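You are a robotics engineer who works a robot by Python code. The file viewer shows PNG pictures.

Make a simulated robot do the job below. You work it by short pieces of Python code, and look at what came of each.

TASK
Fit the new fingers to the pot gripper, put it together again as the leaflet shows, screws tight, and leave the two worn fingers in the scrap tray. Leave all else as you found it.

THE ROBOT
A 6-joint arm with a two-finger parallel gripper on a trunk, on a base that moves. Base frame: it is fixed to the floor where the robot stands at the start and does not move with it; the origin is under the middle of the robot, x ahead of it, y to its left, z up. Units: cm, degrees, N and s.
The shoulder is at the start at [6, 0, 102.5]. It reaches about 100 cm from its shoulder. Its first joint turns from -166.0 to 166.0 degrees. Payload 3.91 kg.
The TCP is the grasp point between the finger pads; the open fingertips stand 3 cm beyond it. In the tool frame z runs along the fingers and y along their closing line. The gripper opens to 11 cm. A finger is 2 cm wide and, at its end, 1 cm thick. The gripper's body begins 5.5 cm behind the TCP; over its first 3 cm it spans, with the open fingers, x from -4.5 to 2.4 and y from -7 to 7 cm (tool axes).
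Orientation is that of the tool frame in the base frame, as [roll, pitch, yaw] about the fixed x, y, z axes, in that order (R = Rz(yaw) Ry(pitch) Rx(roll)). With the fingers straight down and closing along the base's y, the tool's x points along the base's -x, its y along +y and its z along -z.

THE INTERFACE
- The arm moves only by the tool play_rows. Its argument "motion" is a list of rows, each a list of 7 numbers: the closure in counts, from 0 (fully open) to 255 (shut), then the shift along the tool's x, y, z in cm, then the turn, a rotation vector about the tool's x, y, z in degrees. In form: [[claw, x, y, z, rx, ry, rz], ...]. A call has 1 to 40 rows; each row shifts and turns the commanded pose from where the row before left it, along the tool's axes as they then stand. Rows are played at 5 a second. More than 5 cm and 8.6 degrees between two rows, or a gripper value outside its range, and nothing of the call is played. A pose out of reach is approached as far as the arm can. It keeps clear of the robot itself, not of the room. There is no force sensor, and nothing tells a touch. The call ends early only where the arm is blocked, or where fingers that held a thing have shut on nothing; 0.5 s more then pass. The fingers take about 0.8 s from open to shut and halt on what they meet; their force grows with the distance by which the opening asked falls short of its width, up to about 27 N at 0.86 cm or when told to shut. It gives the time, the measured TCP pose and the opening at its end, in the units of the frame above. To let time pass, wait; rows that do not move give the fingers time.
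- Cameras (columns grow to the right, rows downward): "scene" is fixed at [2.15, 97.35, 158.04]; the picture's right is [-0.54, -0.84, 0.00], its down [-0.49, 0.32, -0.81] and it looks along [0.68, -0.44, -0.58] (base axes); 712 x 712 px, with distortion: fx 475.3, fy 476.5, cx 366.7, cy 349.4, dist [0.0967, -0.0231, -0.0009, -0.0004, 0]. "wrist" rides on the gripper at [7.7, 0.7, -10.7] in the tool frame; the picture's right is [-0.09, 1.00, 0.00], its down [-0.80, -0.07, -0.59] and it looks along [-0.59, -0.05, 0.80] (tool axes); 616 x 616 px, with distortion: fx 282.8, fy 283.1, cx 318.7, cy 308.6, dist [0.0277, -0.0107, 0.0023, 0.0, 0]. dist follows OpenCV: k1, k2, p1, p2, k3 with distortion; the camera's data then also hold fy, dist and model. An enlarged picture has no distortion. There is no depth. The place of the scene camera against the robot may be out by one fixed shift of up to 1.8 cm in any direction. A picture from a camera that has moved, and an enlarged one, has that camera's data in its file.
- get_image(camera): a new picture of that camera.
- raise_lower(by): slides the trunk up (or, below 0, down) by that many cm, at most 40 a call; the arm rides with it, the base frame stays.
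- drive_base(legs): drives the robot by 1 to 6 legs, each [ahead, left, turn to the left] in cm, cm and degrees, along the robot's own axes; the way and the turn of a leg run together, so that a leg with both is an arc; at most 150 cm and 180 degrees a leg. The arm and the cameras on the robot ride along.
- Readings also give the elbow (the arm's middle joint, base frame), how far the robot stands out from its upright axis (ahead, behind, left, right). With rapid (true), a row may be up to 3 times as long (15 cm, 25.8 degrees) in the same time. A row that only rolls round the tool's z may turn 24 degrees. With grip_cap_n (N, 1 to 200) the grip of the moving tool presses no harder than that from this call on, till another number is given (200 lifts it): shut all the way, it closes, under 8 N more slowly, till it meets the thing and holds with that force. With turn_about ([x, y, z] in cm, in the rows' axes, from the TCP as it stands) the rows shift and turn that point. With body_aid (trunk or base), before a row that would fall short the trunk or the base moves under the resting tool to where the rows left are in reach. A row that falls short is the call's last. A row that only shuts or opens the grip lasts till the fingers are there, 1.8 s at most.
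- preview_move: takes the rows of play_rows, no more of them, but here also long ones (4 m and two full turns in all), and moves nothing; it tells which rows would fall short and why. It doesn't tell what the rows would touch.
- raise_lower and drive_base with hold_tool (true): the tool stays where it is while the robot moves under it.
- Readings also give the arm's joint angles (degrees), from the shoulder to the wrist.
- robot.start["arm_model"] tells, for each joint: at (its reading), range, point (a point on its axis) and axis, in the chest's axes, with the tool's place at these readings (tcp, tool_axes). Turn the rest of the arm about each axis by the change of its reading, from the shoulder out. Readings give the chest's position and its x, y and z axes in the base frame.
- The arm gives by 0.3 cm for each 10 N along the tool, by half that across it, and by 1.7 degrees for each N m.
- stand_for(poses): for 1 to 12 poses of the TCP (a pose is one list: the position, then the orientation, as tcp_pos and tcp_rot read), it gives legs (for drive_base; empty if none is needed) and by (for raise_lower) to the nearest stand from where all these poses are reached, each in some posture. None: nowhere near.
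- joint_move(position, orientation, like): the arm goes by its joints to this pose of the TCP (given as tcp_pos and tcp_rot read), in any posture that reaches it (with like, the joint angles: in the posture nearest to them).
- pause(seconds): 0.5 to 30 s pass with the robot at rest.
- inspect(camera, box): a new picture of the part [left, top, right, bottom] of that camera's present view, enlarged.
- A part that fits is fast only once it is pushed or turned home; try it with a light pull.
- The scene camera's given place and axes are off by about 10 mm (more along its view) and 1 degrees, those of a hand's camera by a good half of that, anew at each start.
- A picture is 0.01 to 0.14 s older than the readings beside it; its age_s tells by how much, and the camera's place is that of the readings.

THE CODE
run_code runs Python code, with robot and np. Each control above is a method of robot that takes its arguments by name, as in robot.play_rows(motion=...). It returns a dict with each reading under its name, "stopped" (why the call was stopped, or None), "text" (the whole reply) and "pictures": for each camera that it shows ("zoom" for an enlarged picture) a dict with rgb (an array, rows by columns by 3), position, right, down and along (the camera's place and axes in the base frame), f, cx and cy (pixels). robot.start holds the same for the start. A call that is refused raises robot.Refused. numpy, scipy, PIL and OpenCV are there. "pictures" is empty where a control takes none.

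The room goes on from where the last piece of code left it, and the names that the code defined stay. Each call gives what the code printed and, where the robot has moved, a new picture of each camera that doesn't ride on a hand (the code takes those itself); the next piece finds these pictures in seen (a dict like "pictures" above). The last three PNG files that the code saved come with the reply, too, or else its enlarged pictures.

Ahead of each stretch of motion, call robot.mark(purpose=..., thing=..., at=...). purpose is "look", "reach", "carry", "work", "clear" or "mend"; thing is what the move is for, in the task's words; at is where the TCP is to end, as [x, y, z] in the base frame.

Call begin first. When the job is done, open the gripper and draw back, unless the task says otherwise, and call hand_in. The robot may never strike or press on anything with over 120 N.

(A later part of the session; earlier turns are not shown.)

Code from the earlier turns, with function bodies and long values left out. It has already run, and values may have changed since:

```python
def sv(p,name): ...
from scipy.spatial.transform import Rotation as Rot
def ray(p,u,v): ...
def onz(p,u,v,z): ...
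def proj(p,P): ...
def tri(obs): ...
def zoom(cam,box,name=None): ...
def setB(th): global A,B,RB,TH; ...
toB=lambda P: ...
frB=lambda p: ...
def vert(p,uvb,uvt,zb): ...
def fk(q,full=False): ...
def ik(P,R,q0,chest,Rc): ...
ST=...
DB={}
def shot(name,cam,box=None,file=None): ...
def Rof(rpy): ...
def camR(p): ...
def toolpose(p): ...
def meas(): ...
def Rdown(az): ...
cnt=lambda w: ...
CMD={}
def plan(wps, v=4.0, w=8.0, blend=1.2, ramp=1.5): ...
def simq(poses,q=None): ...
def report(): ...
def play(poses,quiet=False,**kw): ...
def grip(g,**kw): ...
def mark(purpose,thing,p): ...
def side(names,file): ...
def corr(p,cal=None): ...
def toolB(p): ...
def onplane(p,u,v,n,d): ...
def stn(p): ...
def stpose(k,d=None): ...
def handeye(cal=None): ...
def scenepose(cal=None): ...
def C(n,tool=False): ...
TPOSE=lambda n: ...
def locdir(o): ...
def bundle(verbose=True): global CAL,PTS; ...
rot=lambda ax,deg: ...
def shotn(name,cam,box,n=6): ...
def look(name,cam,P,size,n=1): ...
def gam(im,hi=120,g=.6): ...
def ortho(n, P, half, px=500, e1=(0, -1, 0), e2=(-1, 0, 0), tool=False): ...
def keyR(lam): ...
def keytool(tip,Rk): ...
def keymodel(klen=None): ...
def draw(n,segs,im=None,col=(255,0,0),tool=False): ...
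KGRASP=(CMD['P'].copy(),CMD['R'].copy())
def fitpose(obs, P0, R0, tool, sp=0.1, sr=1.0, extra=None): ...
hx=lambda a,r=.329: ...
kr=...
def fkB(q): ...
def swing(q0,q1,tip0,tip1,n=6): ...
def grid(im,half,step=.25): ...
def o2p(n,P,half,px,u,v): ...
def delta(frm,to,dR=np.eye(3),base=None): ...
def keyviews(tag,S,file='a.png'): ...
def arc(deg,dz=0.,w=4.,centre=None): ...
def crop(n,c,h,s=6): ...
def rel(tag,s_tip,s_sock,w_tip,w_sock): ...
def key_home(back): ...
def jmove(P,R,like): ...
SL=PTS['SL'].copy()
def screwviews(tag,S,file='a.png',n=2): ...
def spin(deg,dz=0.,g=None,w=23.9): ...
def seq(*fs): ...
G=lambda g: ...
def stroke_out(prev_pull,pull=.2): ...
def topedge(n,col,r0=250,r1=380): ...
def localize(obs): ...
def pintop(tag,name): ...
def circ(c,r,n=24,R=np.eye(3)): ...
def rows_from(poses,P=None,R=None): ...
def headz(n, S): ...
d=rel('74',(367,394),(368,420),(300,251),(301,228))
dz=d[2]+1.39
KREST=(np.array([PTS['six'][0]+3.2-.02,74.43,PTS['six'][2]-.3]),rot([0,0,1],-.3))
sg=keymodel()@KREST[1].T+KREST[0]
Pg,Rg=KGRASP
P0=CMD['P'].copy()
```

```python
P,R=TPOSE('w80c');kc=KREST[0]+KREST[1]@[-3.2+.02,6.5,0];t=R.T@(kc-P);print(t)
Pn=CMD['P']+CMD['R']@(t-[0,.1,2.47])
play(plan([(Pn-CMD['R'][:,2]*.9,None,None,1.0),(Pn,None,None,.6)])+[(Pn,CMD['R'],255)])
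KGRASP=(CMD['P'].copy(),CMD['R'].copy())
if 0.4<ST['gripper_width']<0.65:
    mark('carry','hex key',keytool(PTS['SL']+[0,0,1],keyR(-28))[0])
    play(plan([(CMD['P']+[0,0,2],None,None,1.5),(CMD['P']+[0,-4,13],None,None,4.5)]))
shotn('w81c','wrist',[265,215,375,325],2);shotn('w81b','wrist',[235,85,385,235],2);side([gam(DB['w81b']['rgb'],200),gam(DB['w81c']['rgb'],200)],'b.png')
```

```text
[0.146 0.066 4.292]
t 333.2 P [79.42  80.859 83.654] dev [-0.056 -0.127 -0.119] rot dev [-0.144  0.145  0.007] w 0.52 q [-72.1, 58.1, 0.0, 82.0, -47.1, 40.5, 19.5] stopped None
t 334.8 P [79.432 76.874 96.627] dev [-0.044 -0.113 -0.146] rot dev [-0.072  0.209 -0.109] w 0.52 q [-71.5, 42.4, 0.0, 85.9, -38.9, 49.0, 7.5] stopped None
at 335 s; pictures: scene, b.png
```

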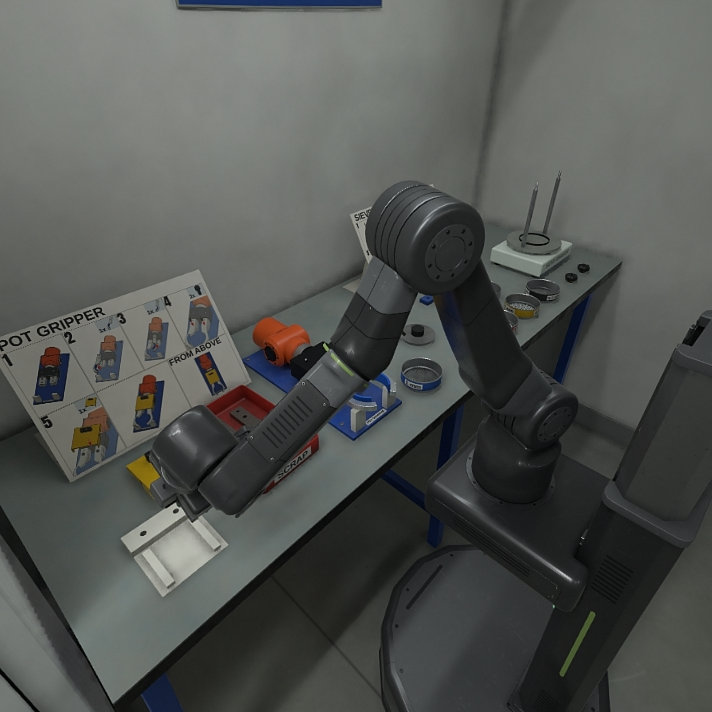

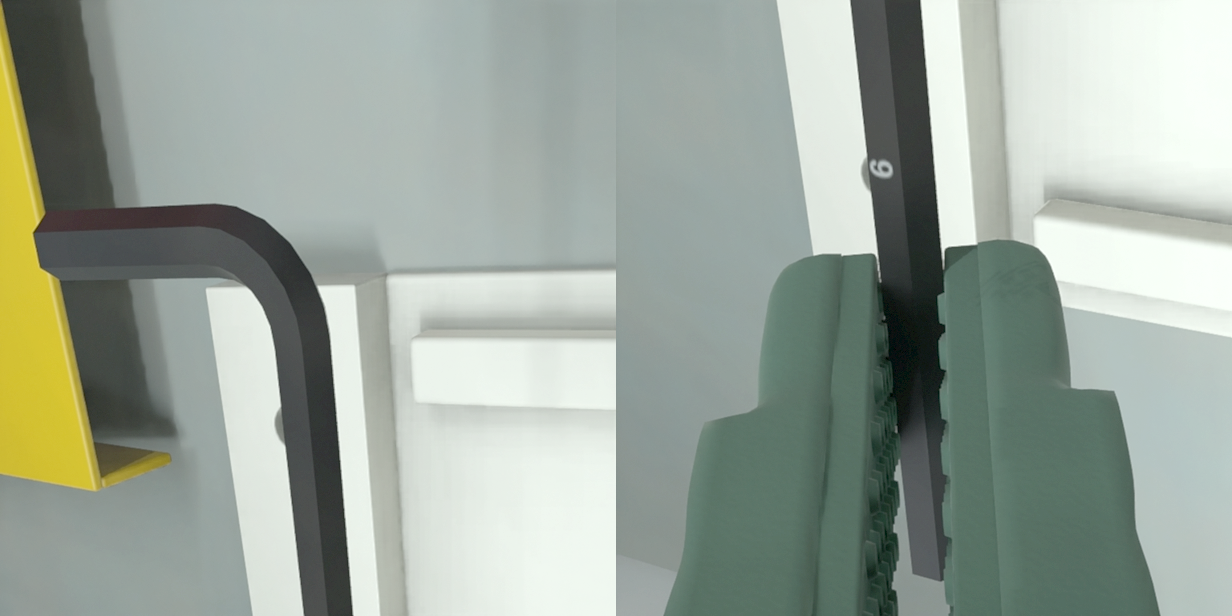

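```python
kp=PTS['ktip'].copy()+[0.01,0.01,.03];PKT=-kr.T@kp;print(kp)
SL=PTS['SL'].copy();SR=PTS['SR'].copy();lam=-28
q0=np.array(ST['joint angles']);Q,e=simq([(*keytool(SL+[0,0,5],keyR(lam)),0)],[17,42,0,94,76,61,-39])
wps=swing(q0,Q[0],CMD['P']+CMD['R']@kp,SL+[0,0,5])[:-1]+[(*keytool(SL+[0,0,4.2],keyR(lam)),None),(*keytool(SL+[0,0,.6],keyR(lam)),None,1.8)]
ps=plan(wps,v=4.6,w=8.3);Q3,e=simq(ps);print(len(ps),e,np.abs(np.diff(Q3,axis=0)).max(0),Q3[-1])
play(ps)
keyviews('82',SL)
P,R=TPOSE('w82');print(P+R@kp-SL,Rot.from_matrix(R@kr@keyR(lam).T).as_rotvec(degrees=True),proj(C('w82',True),kp))
look('w82r','wrist',SR,110,3)
side([grid(gam(ortho(n,S,.9,360),60),.9) for n,S in(('s82',SL),('w82',SL),('w82r',SR))],'b.png')
```

```text
[ 6.582 -2.764  4.198]
22 1.069255004326386e-12 [5.643 1.981 0.    2.958 6.868 4.063 5.291] [ 17.014  42.101   0.     92.258  73.914  62.34  -37.364]
t 340.1 P [96.516 29.867 94.279] dev [-0.041 -0.081  0.029] rot dev [-0.216 -0.026 -0.117] w 0.52 q [16.8, 41.7, 0.0, 92.8, 74.0, 61.9, -37.6] stopped None
[-0.023 -0.126  0.594] [-0.247 -0.026 -0.067] [[280.237 289.545]]
at 340 s; pictures: scene, a.png, b.png
```

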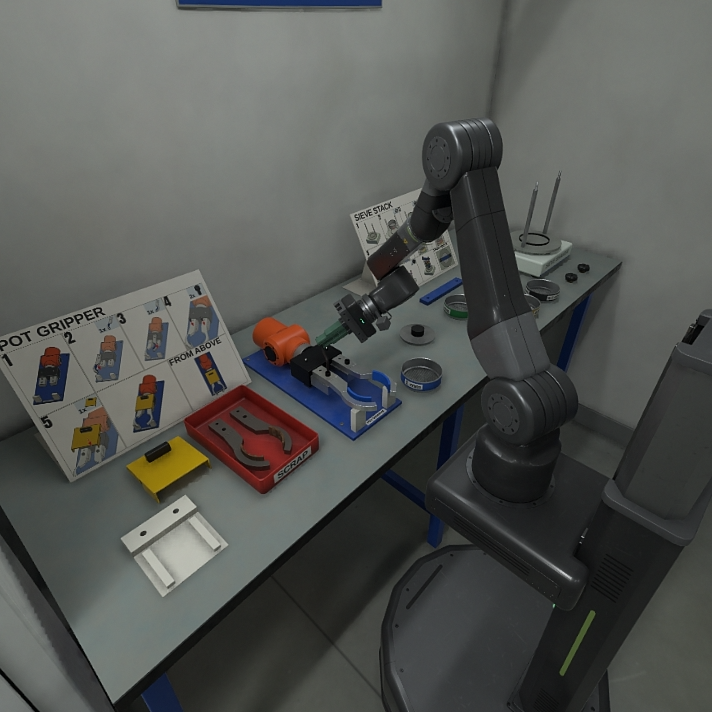

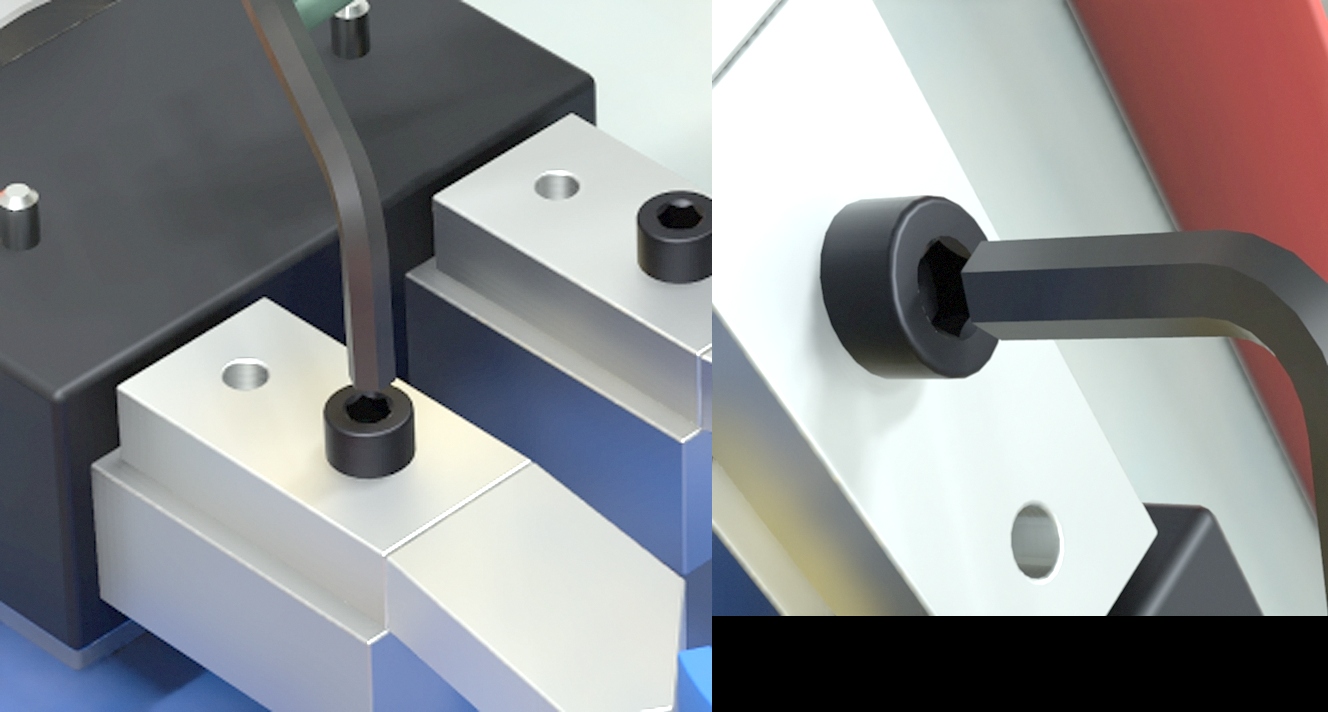

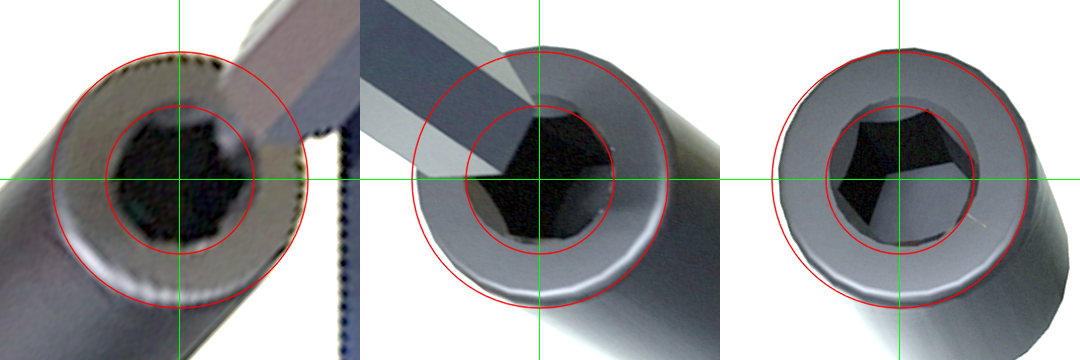

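```python
d=rel('82',(372.5,380),(369,410),(280,290),(238,286.5))
mark('work','left screw',CMD['P']-d-[0,0,.42])
P0=CMD['P'].copy()
play(plan([(P0+[-d[0],-d[1],-d[2]+.08],None,None,.3)]))
keyviews('83',SL)
```

```text
tip-socket [-0.014 -0.077  0.519] [0.029, 0.029] [0.025, 0.025]
t 341.0 P [96.581 30.2   93.741] dev [ 0.01   0.175 -0.07 ] rot dev [-0.234 -0.098 -0.06 ] w 0.52 q [16.6, 42.4, 0.0, 92.7, 74.4, 61.6, -38.3] stopped None
at 341 s; pictures: scene, a.png
```

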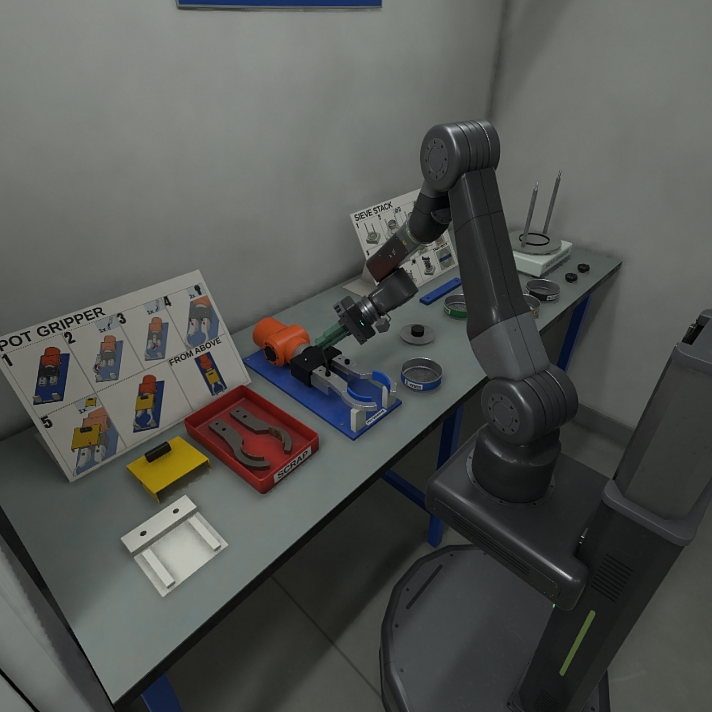

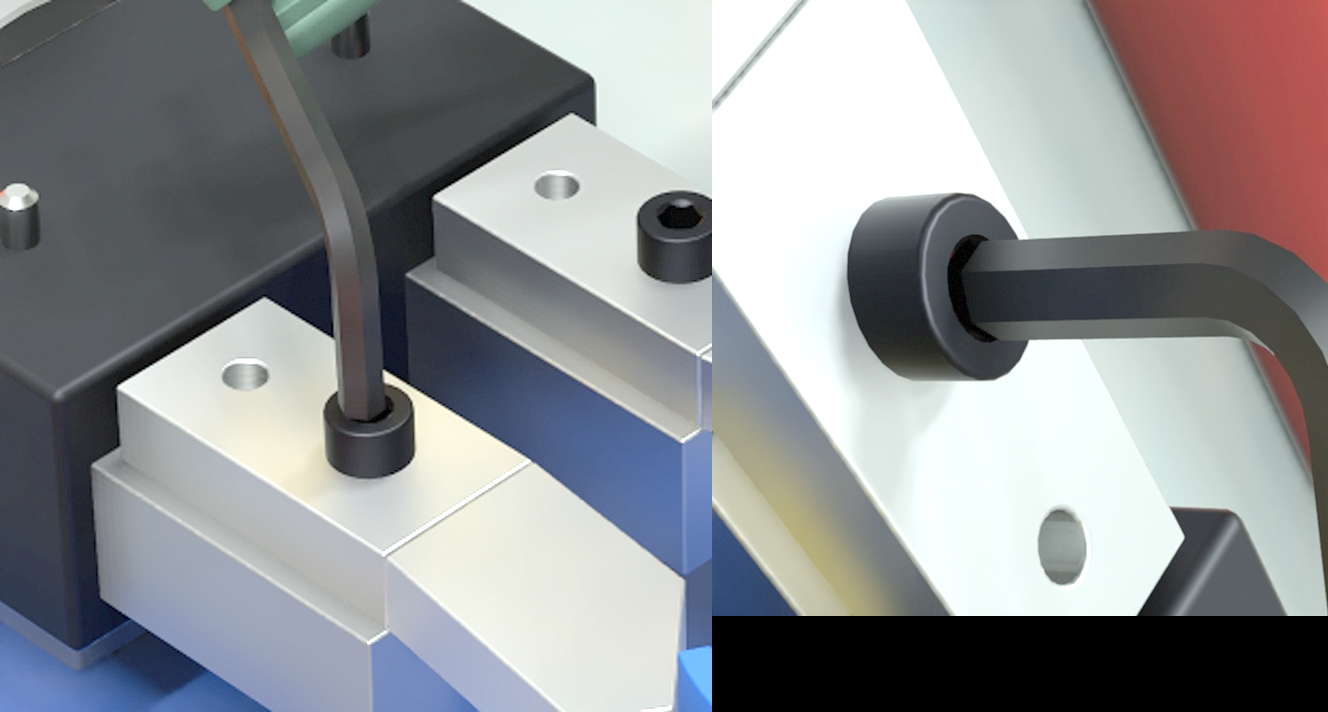

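```python
d=rel('83',(361.5,408),(368.5,410),(280,290),(268,287))
P0=CMD['P'].copy();c=-.75*np.array([d[0],d[1],0])
play([(P0+c,CMD['R'],255),(P0+c+[0,0,-.2],CMD['R'],255),(P0+c+[0,0,-.4],CMD['R'],255),(P0+c+[0,0,-d[2]-.5],CMD['R'],255)])
keyviews('84',SL);print(CMD['P']+CMD['R']@kp-SL)
```

```text
tip-socket [0.074 0.066 0.034] [0.007, 0.007] [0.007, 0.007]
t 342.2 P [96.445 29.9   93.242] dev [-0.071 -0.075 -0.036] rot dev [-0.417 -0.016 -0.022] w 0.52 q [16.8, 43.0, 0.0, 92.8, 74.7, 61.5, -39.1] stopped None
[-0.041  0.028 -0.373]
at 342 s; pictures: scene, a.png
```

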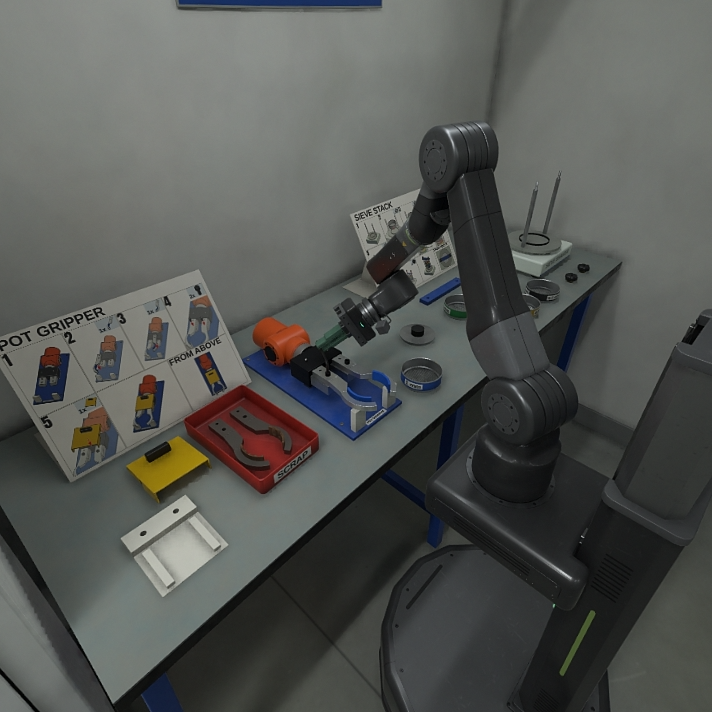

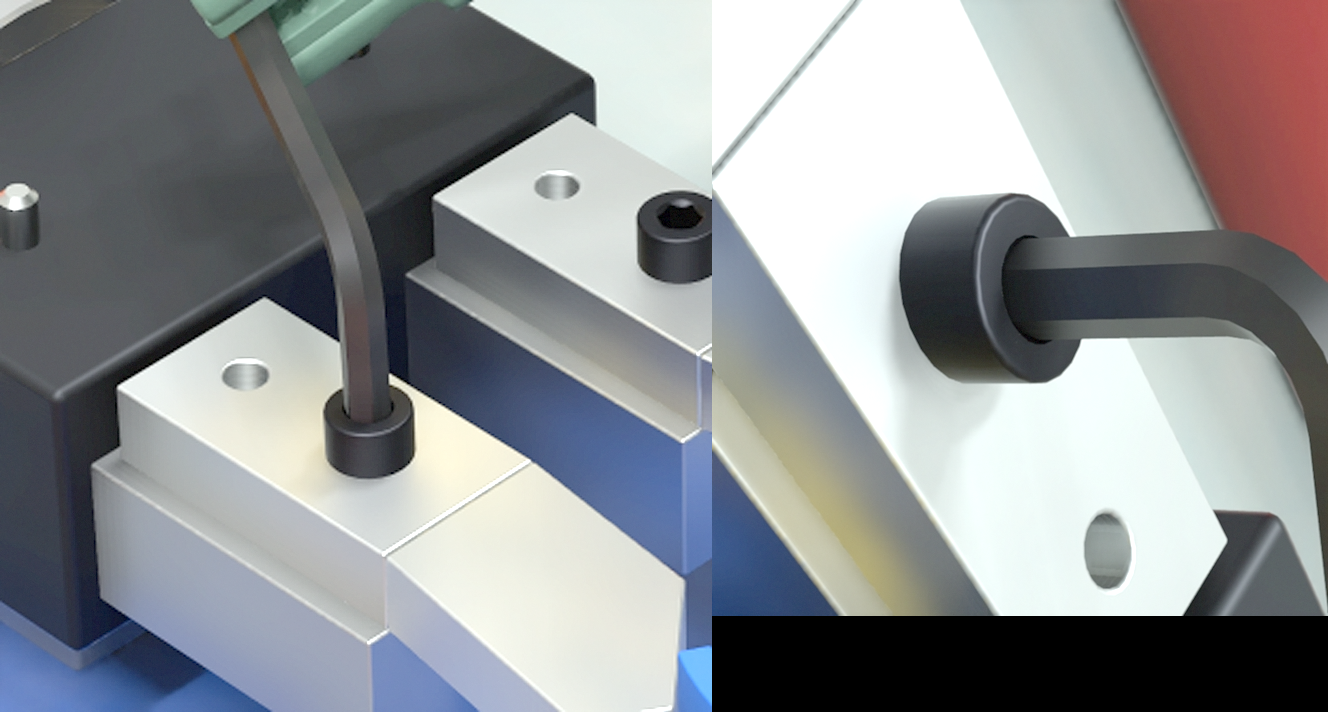

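```python
def lag():
    P1,R1=meas();P2,R2=toB(ST['tcp_pos']),RB.T@Rof(ST['tcp_rot']);g=np.array([0,0,2.55])
    d=(P1+R1@g+P2+R2@g)/2-(CMD['P']+CMD['R']@g);K=CMD['R']@kr
    rv=(Rot.from_matrix(R1@CMD['R'].T).as_rotvec(degrees=True)+Rot.from_matrix(R2@CMD['R'].T).as_rotvec(degrees=True))/2
    print('lam cmd %.1f'%np.degrees(np.arctan2(K[1,1],K[0,1])),'grip lag (S,L,N)',K.T@d,'rot',K.T@rv,'w',ST['gripper_width'])
lag()
play(arc(-8,-.06,3),quiet=True);lag()
keyviews('85',SL)
```

```text
lam cmd -28.0 grip lag (S,L,N) [ 0.068 -0.024  0.037] rot [ 0.028 -0.292  0.179] w 0.52
lam cmd -36.0 grip lag (S,L,N) [ 0.019  0.01  -0.053] rot [-0.045  0.079  0.053] w 0.52
at 343 s; pictures: scene, a.png
```

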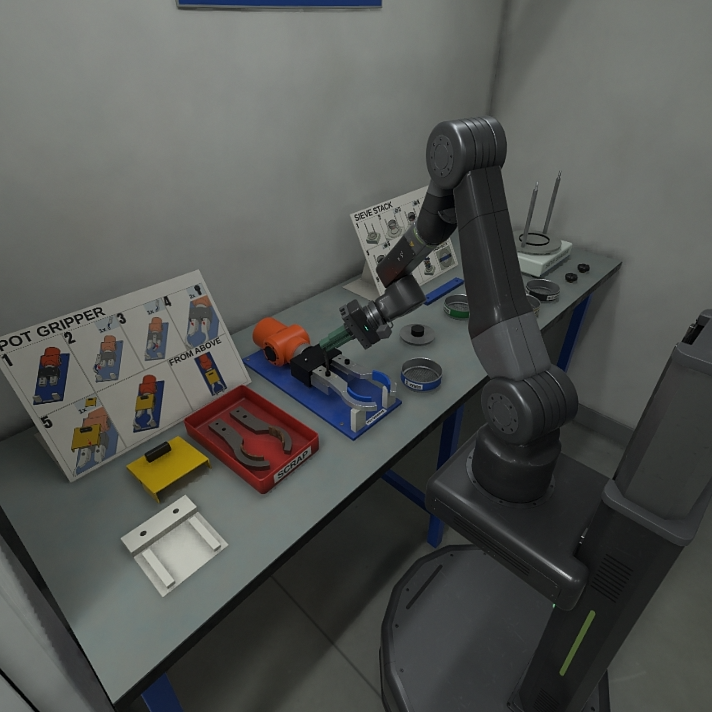

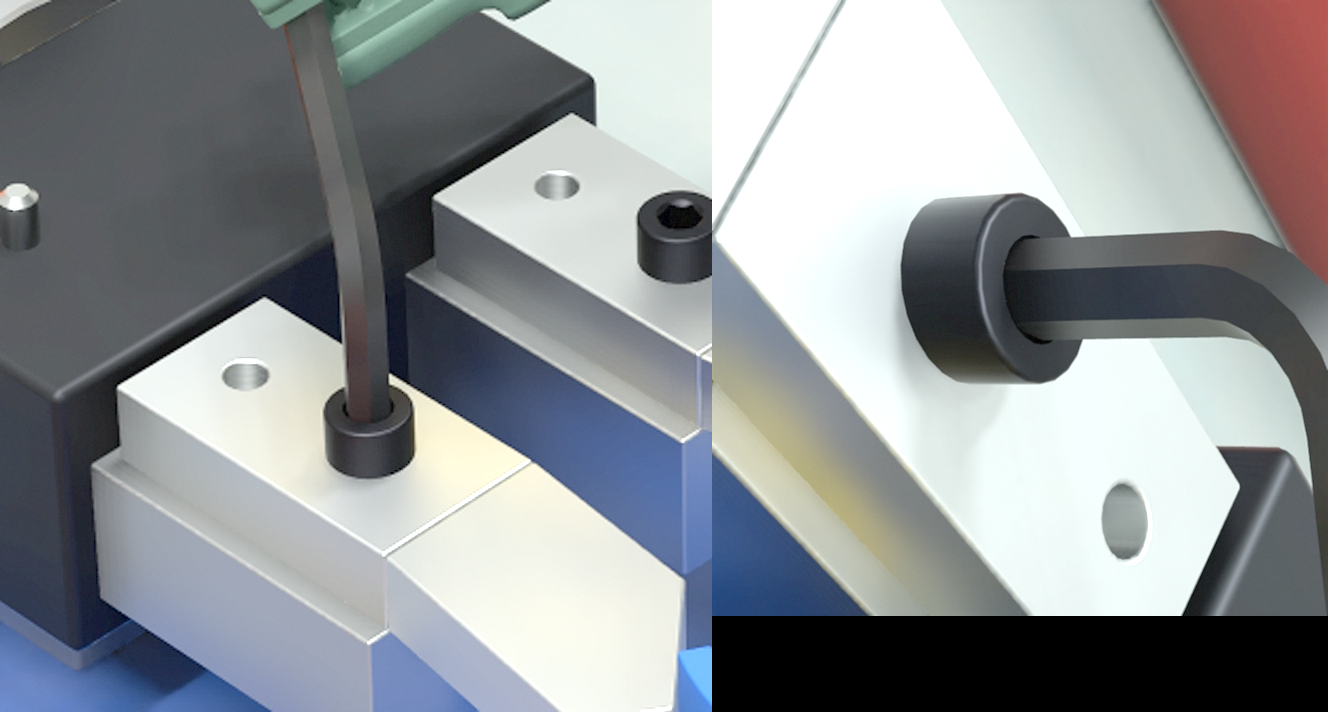

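```python
def lag():
    P1,R1=meas();P2,R2=toB(ST['tcp_pos']),RB.T@Rof(ST['tcp_rot']);g=np.array([0,0,2.55])
    d=(P1+R1@g+P2+R2@g)/2-(CMD['P']+CMD['R']@g);K=CMD['R']@kr
    rv=(Rot.from_matrix(R1@CMD['R'].T).as_rotvec(degrees=True)+Rot.from_matrix(R2@CMD['R'].T).as_rotvec(degrees=True))/2
    print('lam cmd %.1f'%np.degrees(np.arctan2(K[1,1],K[0,1])),'grip lag (S,L,N)',K.T@d,'rot',K.T@rv,'w',ST['gripper_width']);return K.T@d,K.T@rv
for i in range(3):
    play(arc(-5,0,3),quiet=True);d,rv=lag()
    if d[2]<-.2 or abs(rv).max()>.8: break
keyviews('86',SL)
```

```text
lam cmd -41.0 grip lag (S,L,N) [-0.037 -0.036 -0.029] rot [0.04  0.173 0.091] w 0.52
lam cmd -46.0 grip lag (S,L,N) [-0.033 -0.05  -0.167] rot [-0.198  0.195  0.156] w 0.52
lam cmd -51.0 grip lag (S,L,N) [-0.053  0.027 -0.134] rot [-0.078  0.08   0.212] w 0.52
at 346 s; pictures: scene, a.png
```

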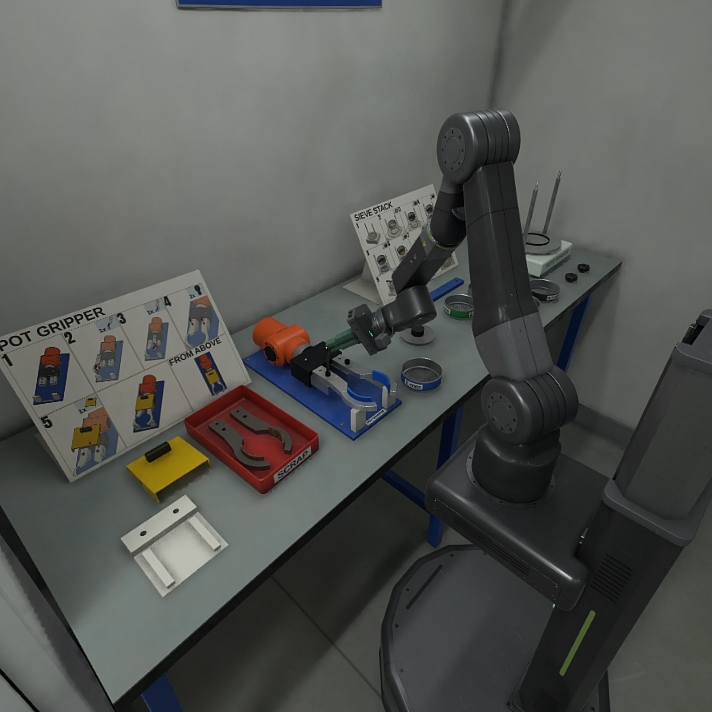

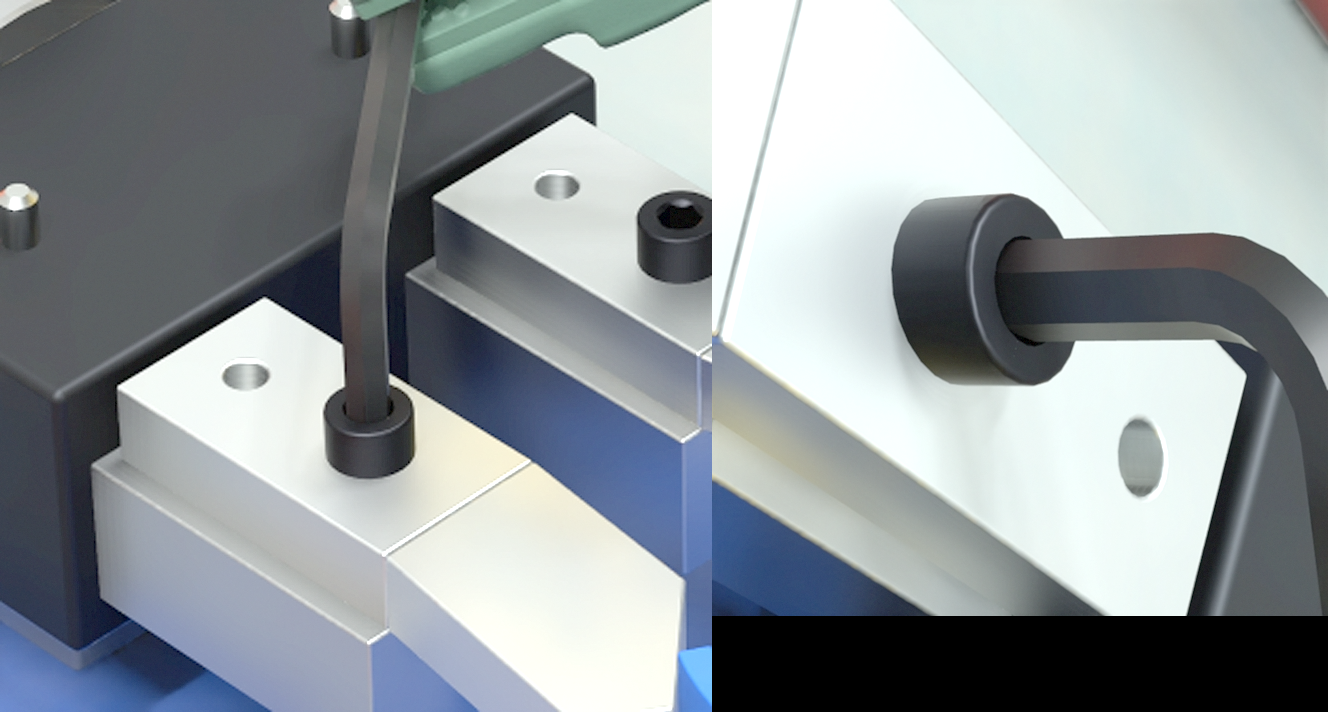

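```python
shotn('w86c','wrist',[265,215,375,325],2)
for i in range(2):
    play(arc(-4,0,2.5),quiet=True);d,rv=lag()
    if d[2]<-.33 or abs(rv).max()>1.2: break
keyviews('87',SL);shotn('w87c','wrist',[265,215,375,325],2)
side([gam(DB[n]['rgb'],160)[:,150:470] for n in('w81c','w86c','w87c')],'b.png')
```

```text
lam cmd -55.0 grip lag (S,L,N) [-0.112 -0.011 -0.232] rot [-0.082  0.219  0.361] w 0.52
lam cmd -59.0 grip lag (S,L,N) [-0.06   0.06  -0.209] rot [0.013 0.022 0.33 ] w 0.53
at 348 s; pictures: scene, a.png, b.png
```

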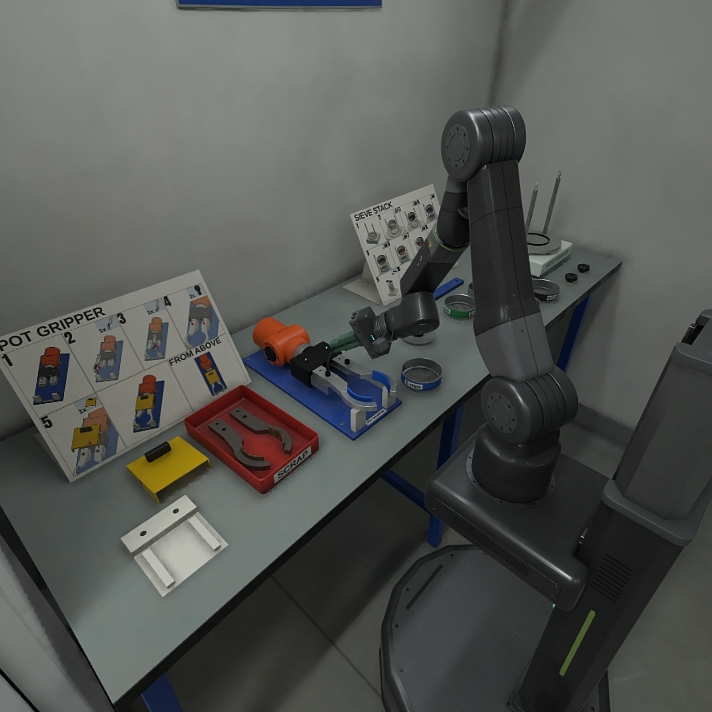

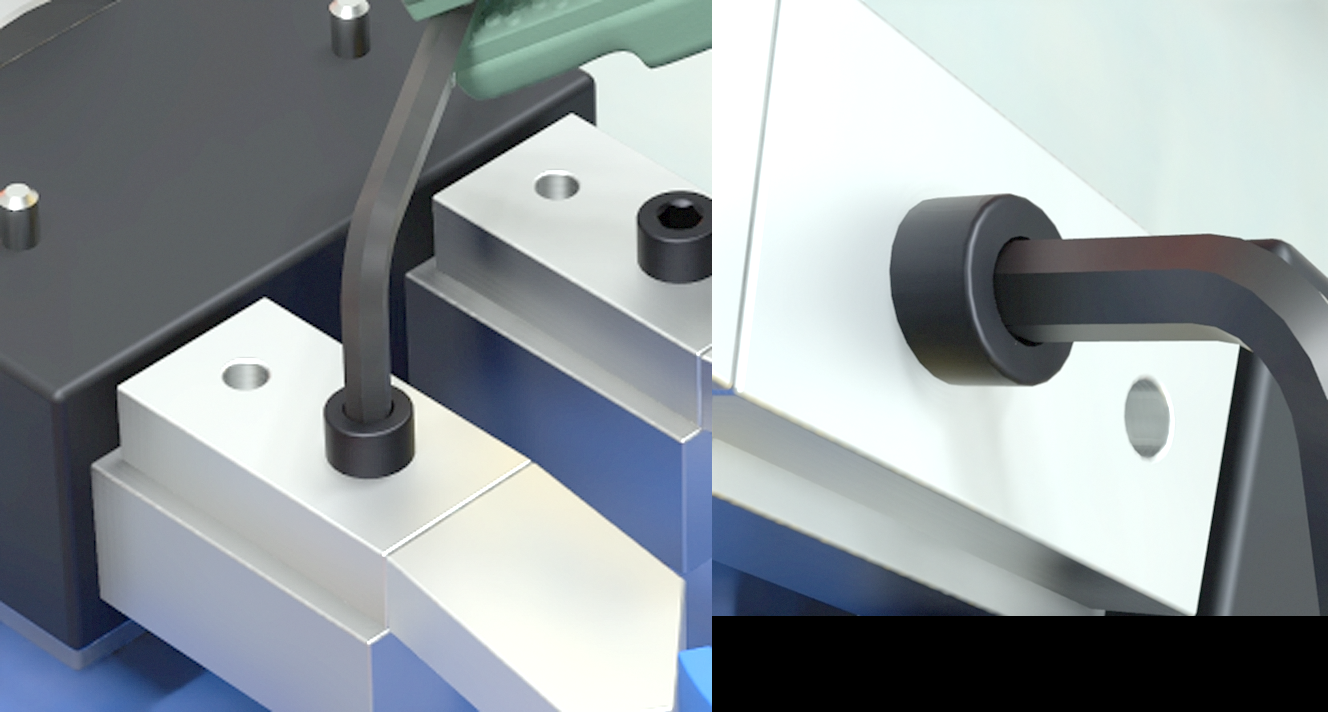

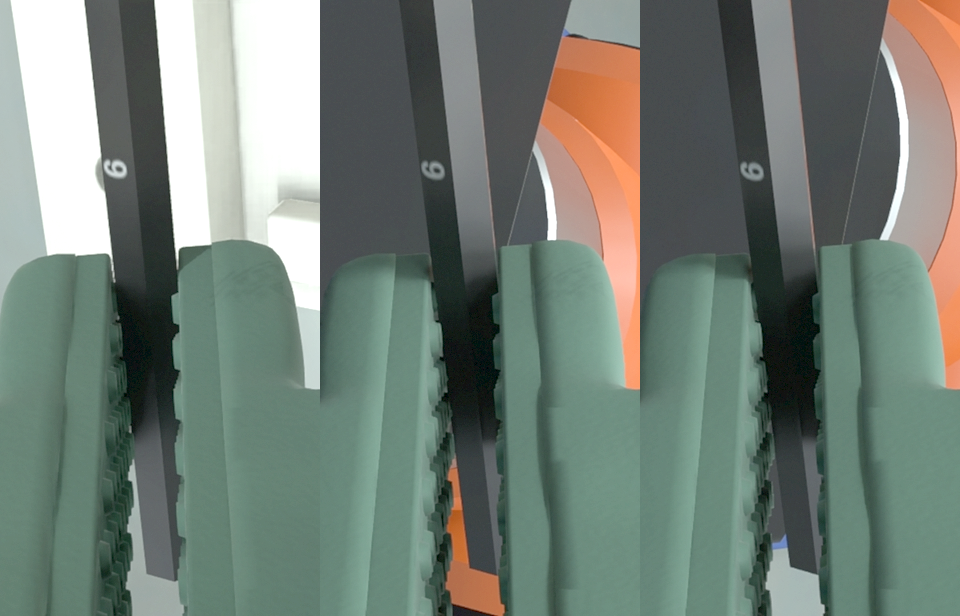

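```python
look('s87h','scene',np.array([91.831,35.022,89.069])+[0,0,.8],44,12)
def edges(n):
    g=DB[n]['f32'].mean(2);c=C(n);u0,v0=proj(c,SLH)[0];out=[]
    for du in range(-30,31,3):
        col=g[int(v0)+40:int(v0)+80,int(round(u0))+du];lo=np.median(col[:6]);i=np.argmax(col>lo+.5*(col[-1]-lo));hi=col[i+4:i+8].mean()
        t=lo+.5*(hi-lo);i=np.argmax(col>t);out.append(int(v0)+40+i-1+(t-col[i-1])/(col[i]-col[i-1])-v0)
    return np.mean(out)
SLH=SL
for n in('s12','s13','s14','s15','s16L','s77','s82','s84','s85','s86','s87','s87h'): print(n,DB[n]['f'],DB[n]['cx'],DB[n]['cy'],round(edges(n),2))
print('px per degree',(proj(C('s13'),SL)[0][1]-proj(C('s13'),SL+[0,0,.125])[0][1])/360)
```

```text
s12 7668.6 995.4 40.3 67.48
s13 7668.6 995.4 40.3 67.51
s14 7668.6 995.4 40.3 67.47
s15 7668.6 995.4 40.3 66.56
s16L 7668.6 995.4 -7.8 66.58
s77 7668.6 995.4 8.2 66.36
s82 7668.6 995.4 40.3 67.55
s84 7668.6 995.4 40.3 67.55
s85 7668.6 995.4 40.3 67.58
s86 7668.6 995.4 40.3 67.62
s87 7668.6 995.4 40.3 67.65
s87h 7668.6 995.4 40.3 67.65
px per degree 0.01886587938591049
at 348 s; pictures: 930_zoom.png, 931_zoom.png, 932_zoom.png
```

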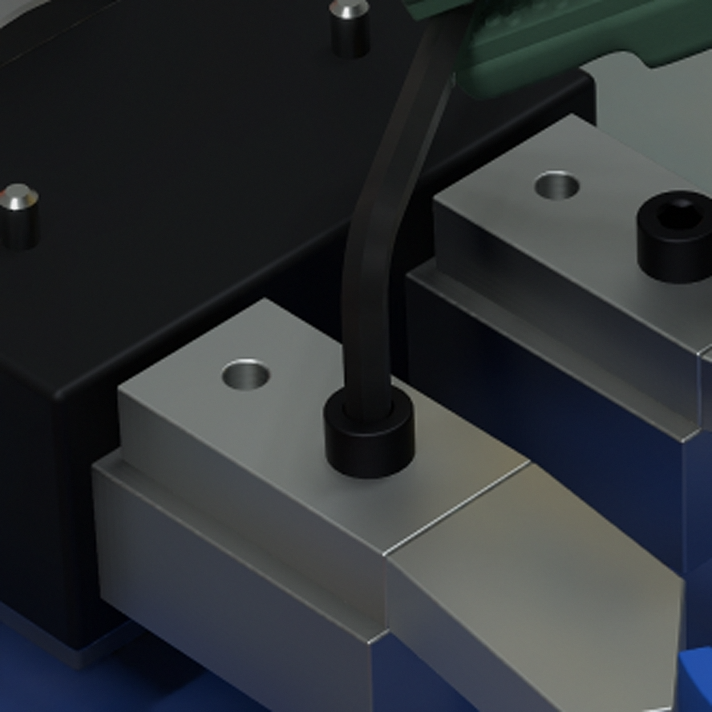

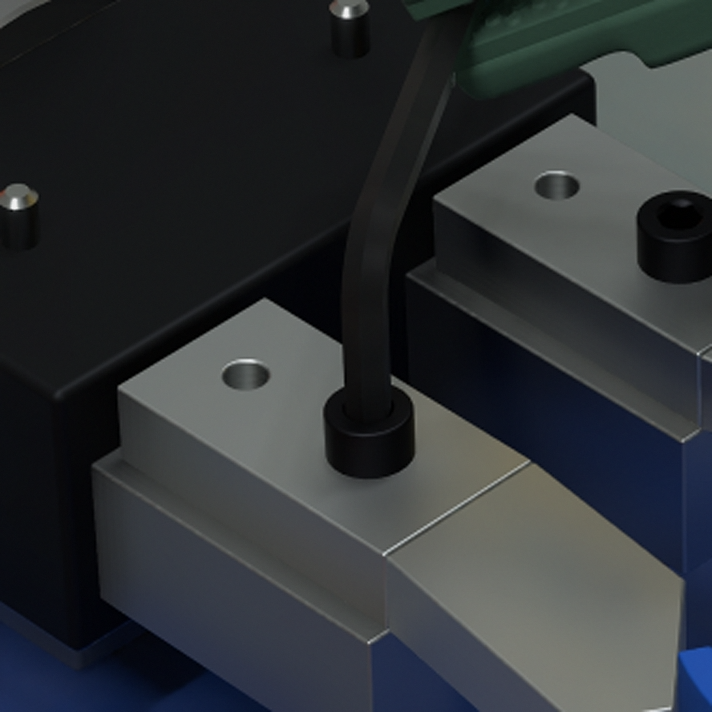

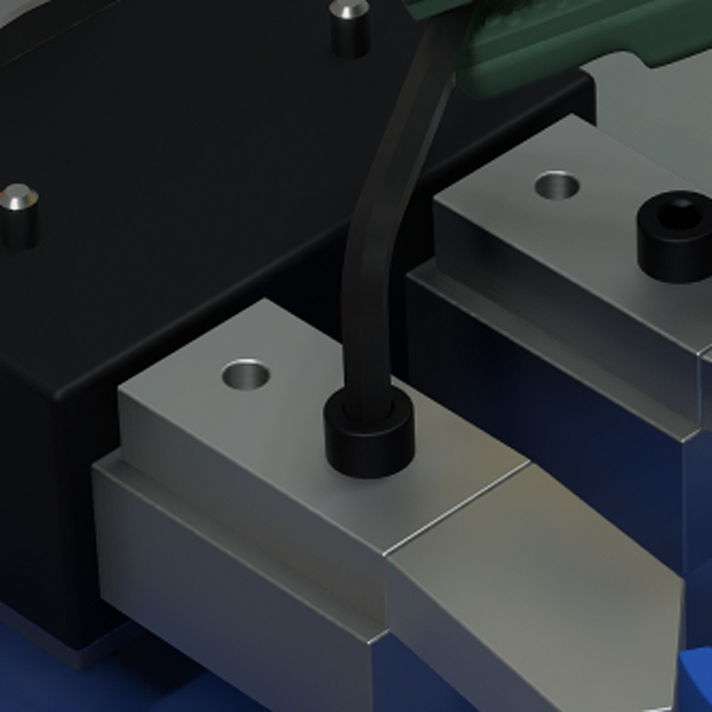

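```python
for i in range(3):
    play(arc(-4,0,2.5),quiet=True);d,rv=lag()
    if d[2]<-.36 or abs(rv).max()>1.2: break
keyviews('88',SL);shotn('w88c','wrist',[265,215,375,325],2)
side([gam(DB[n]['rgb'],160)[:,150:470] for n in('w81c','w87c','w88c')],'b.png')
```

```text
lam cmd -63.0 grip lag (S,L,N) [-0.056  0.035 -0.263] rot [-0.236  0.325  0.318] w 0.53
lam cmd -67.0 grip lag (S,L,N) [-0.058  0.035 -0.161] rot [ 0.071 -0.192  0.45 ] w 0.53
lam cmd -71.0 grip lag (S,L,N) [-0.091 -0.005 -0.23 ] rot [-0.267 -0.034  0.561] w 0.53
at 351 s; pictures: scene, a.png, b.png
```

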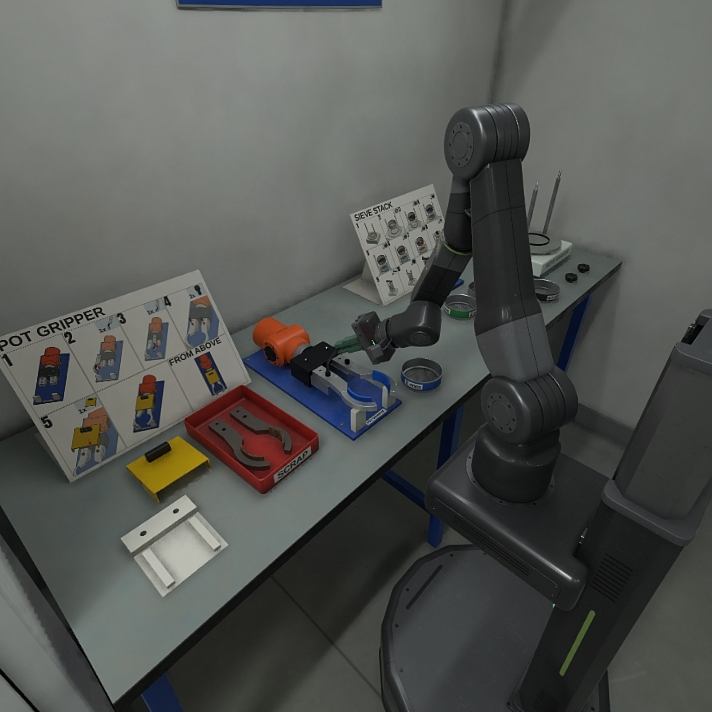

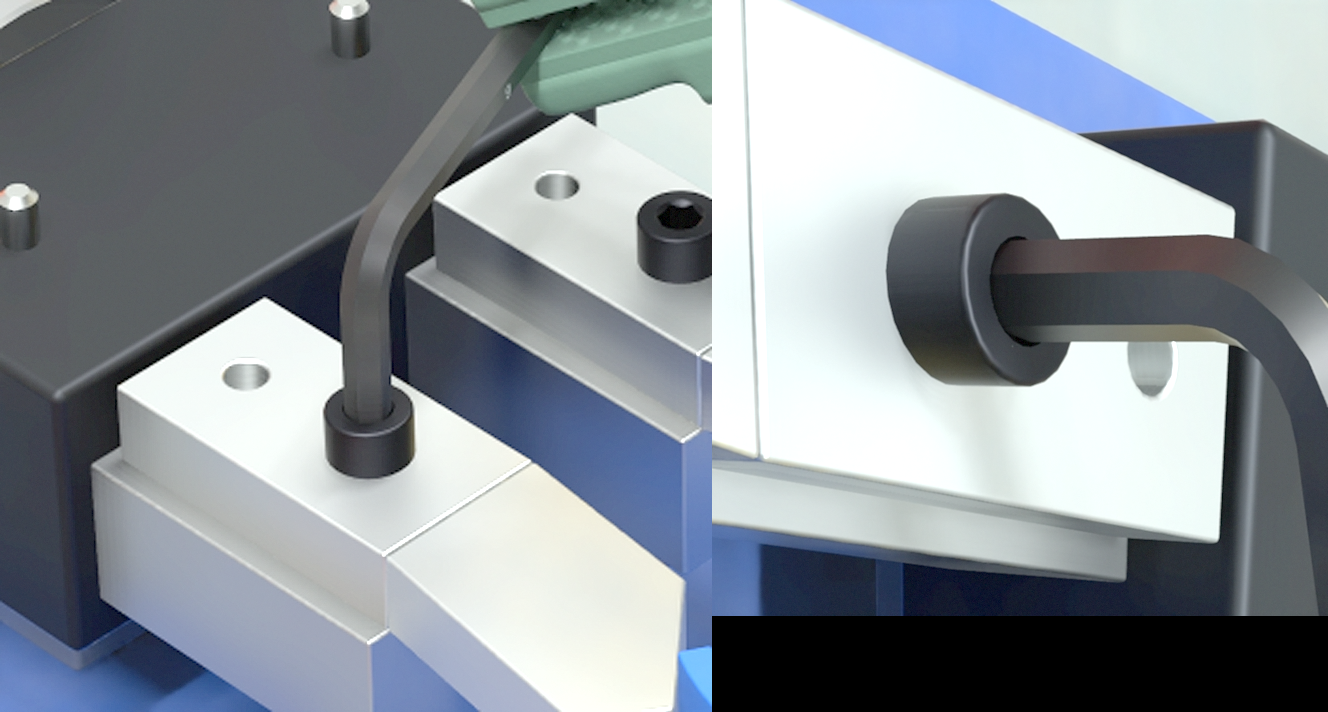

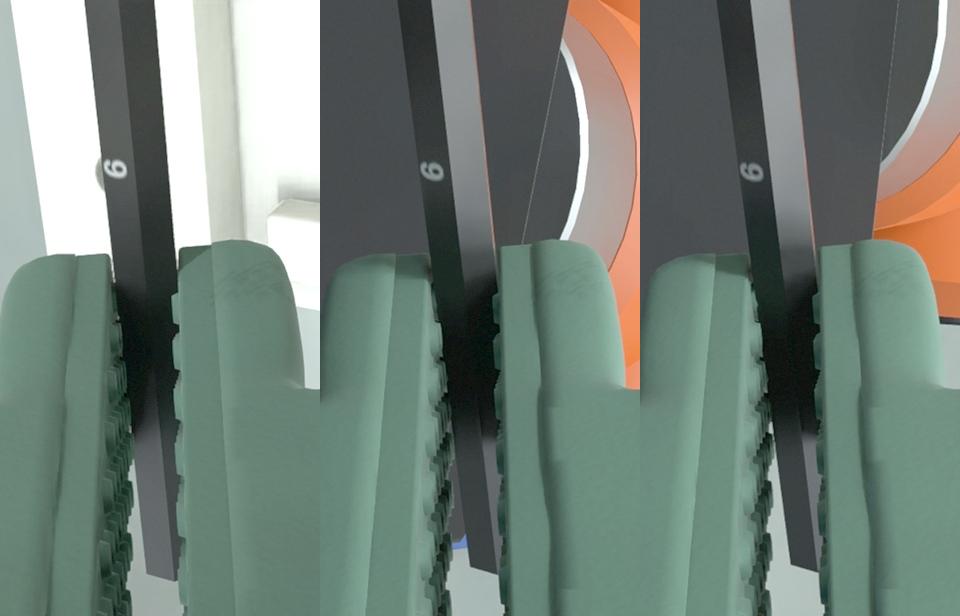

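```python
play(arc(-4,0,2.5),quiet=True);lag()
keyviews('89',SL,'b.png')
lamR=-18.7
mark('carry','hex key',keytool(SR,keyR(lamR))[0])
play(seq(lambda:arc(4.5,0,3),lambda:plan([(CMD['P']+[0,0,1.3],None,None,.6),(*keytool(SR+[0,0,1.4],keyR(lamR)),None),(*keytool(SR+[-.03,.03,.45],keyR(lamR)),None,.7)],blend=.8)))
keyviews('90',SR)
look('s90L','scene',PTS['SL'],44,8);print(headz('s90L',PTS['SL']),headz('sL',PTS['SL']))
P,R=TPOSE('w90');print(P+R@kp-SR,Rot.from_matrix(R@kr@keyR(lamR).T).as_rotvec(degrees=True))
side([grid(gam(ortho(n,S,.9,360),60),.9) for n,S in(('s90L',SL),('sL',SL),('w90',SR))],'c.png')
```

```text
lam cmd -75.0 grip lag (S,L,N) [ 0.017  0.106 -0.359] rot [-0.302  0.211  0.648] w 0.53
t 354.8 P [97.173 24.441 94.106] dev [-0.067  0.028 -0.008] rot dev [ 0.033  0.044 -0.164] w 0.52 q [22.0, 46.2, 0.0, 83.7, 64.2, 73.6, -37.0] stopped None
[0.013 0.008] [0.012 0.011]
[-0.119  0.073  0.412] [ 0.009  0.053 -0.205]
at 355 s; pictures: scene, b.png, a.png, c.png
```

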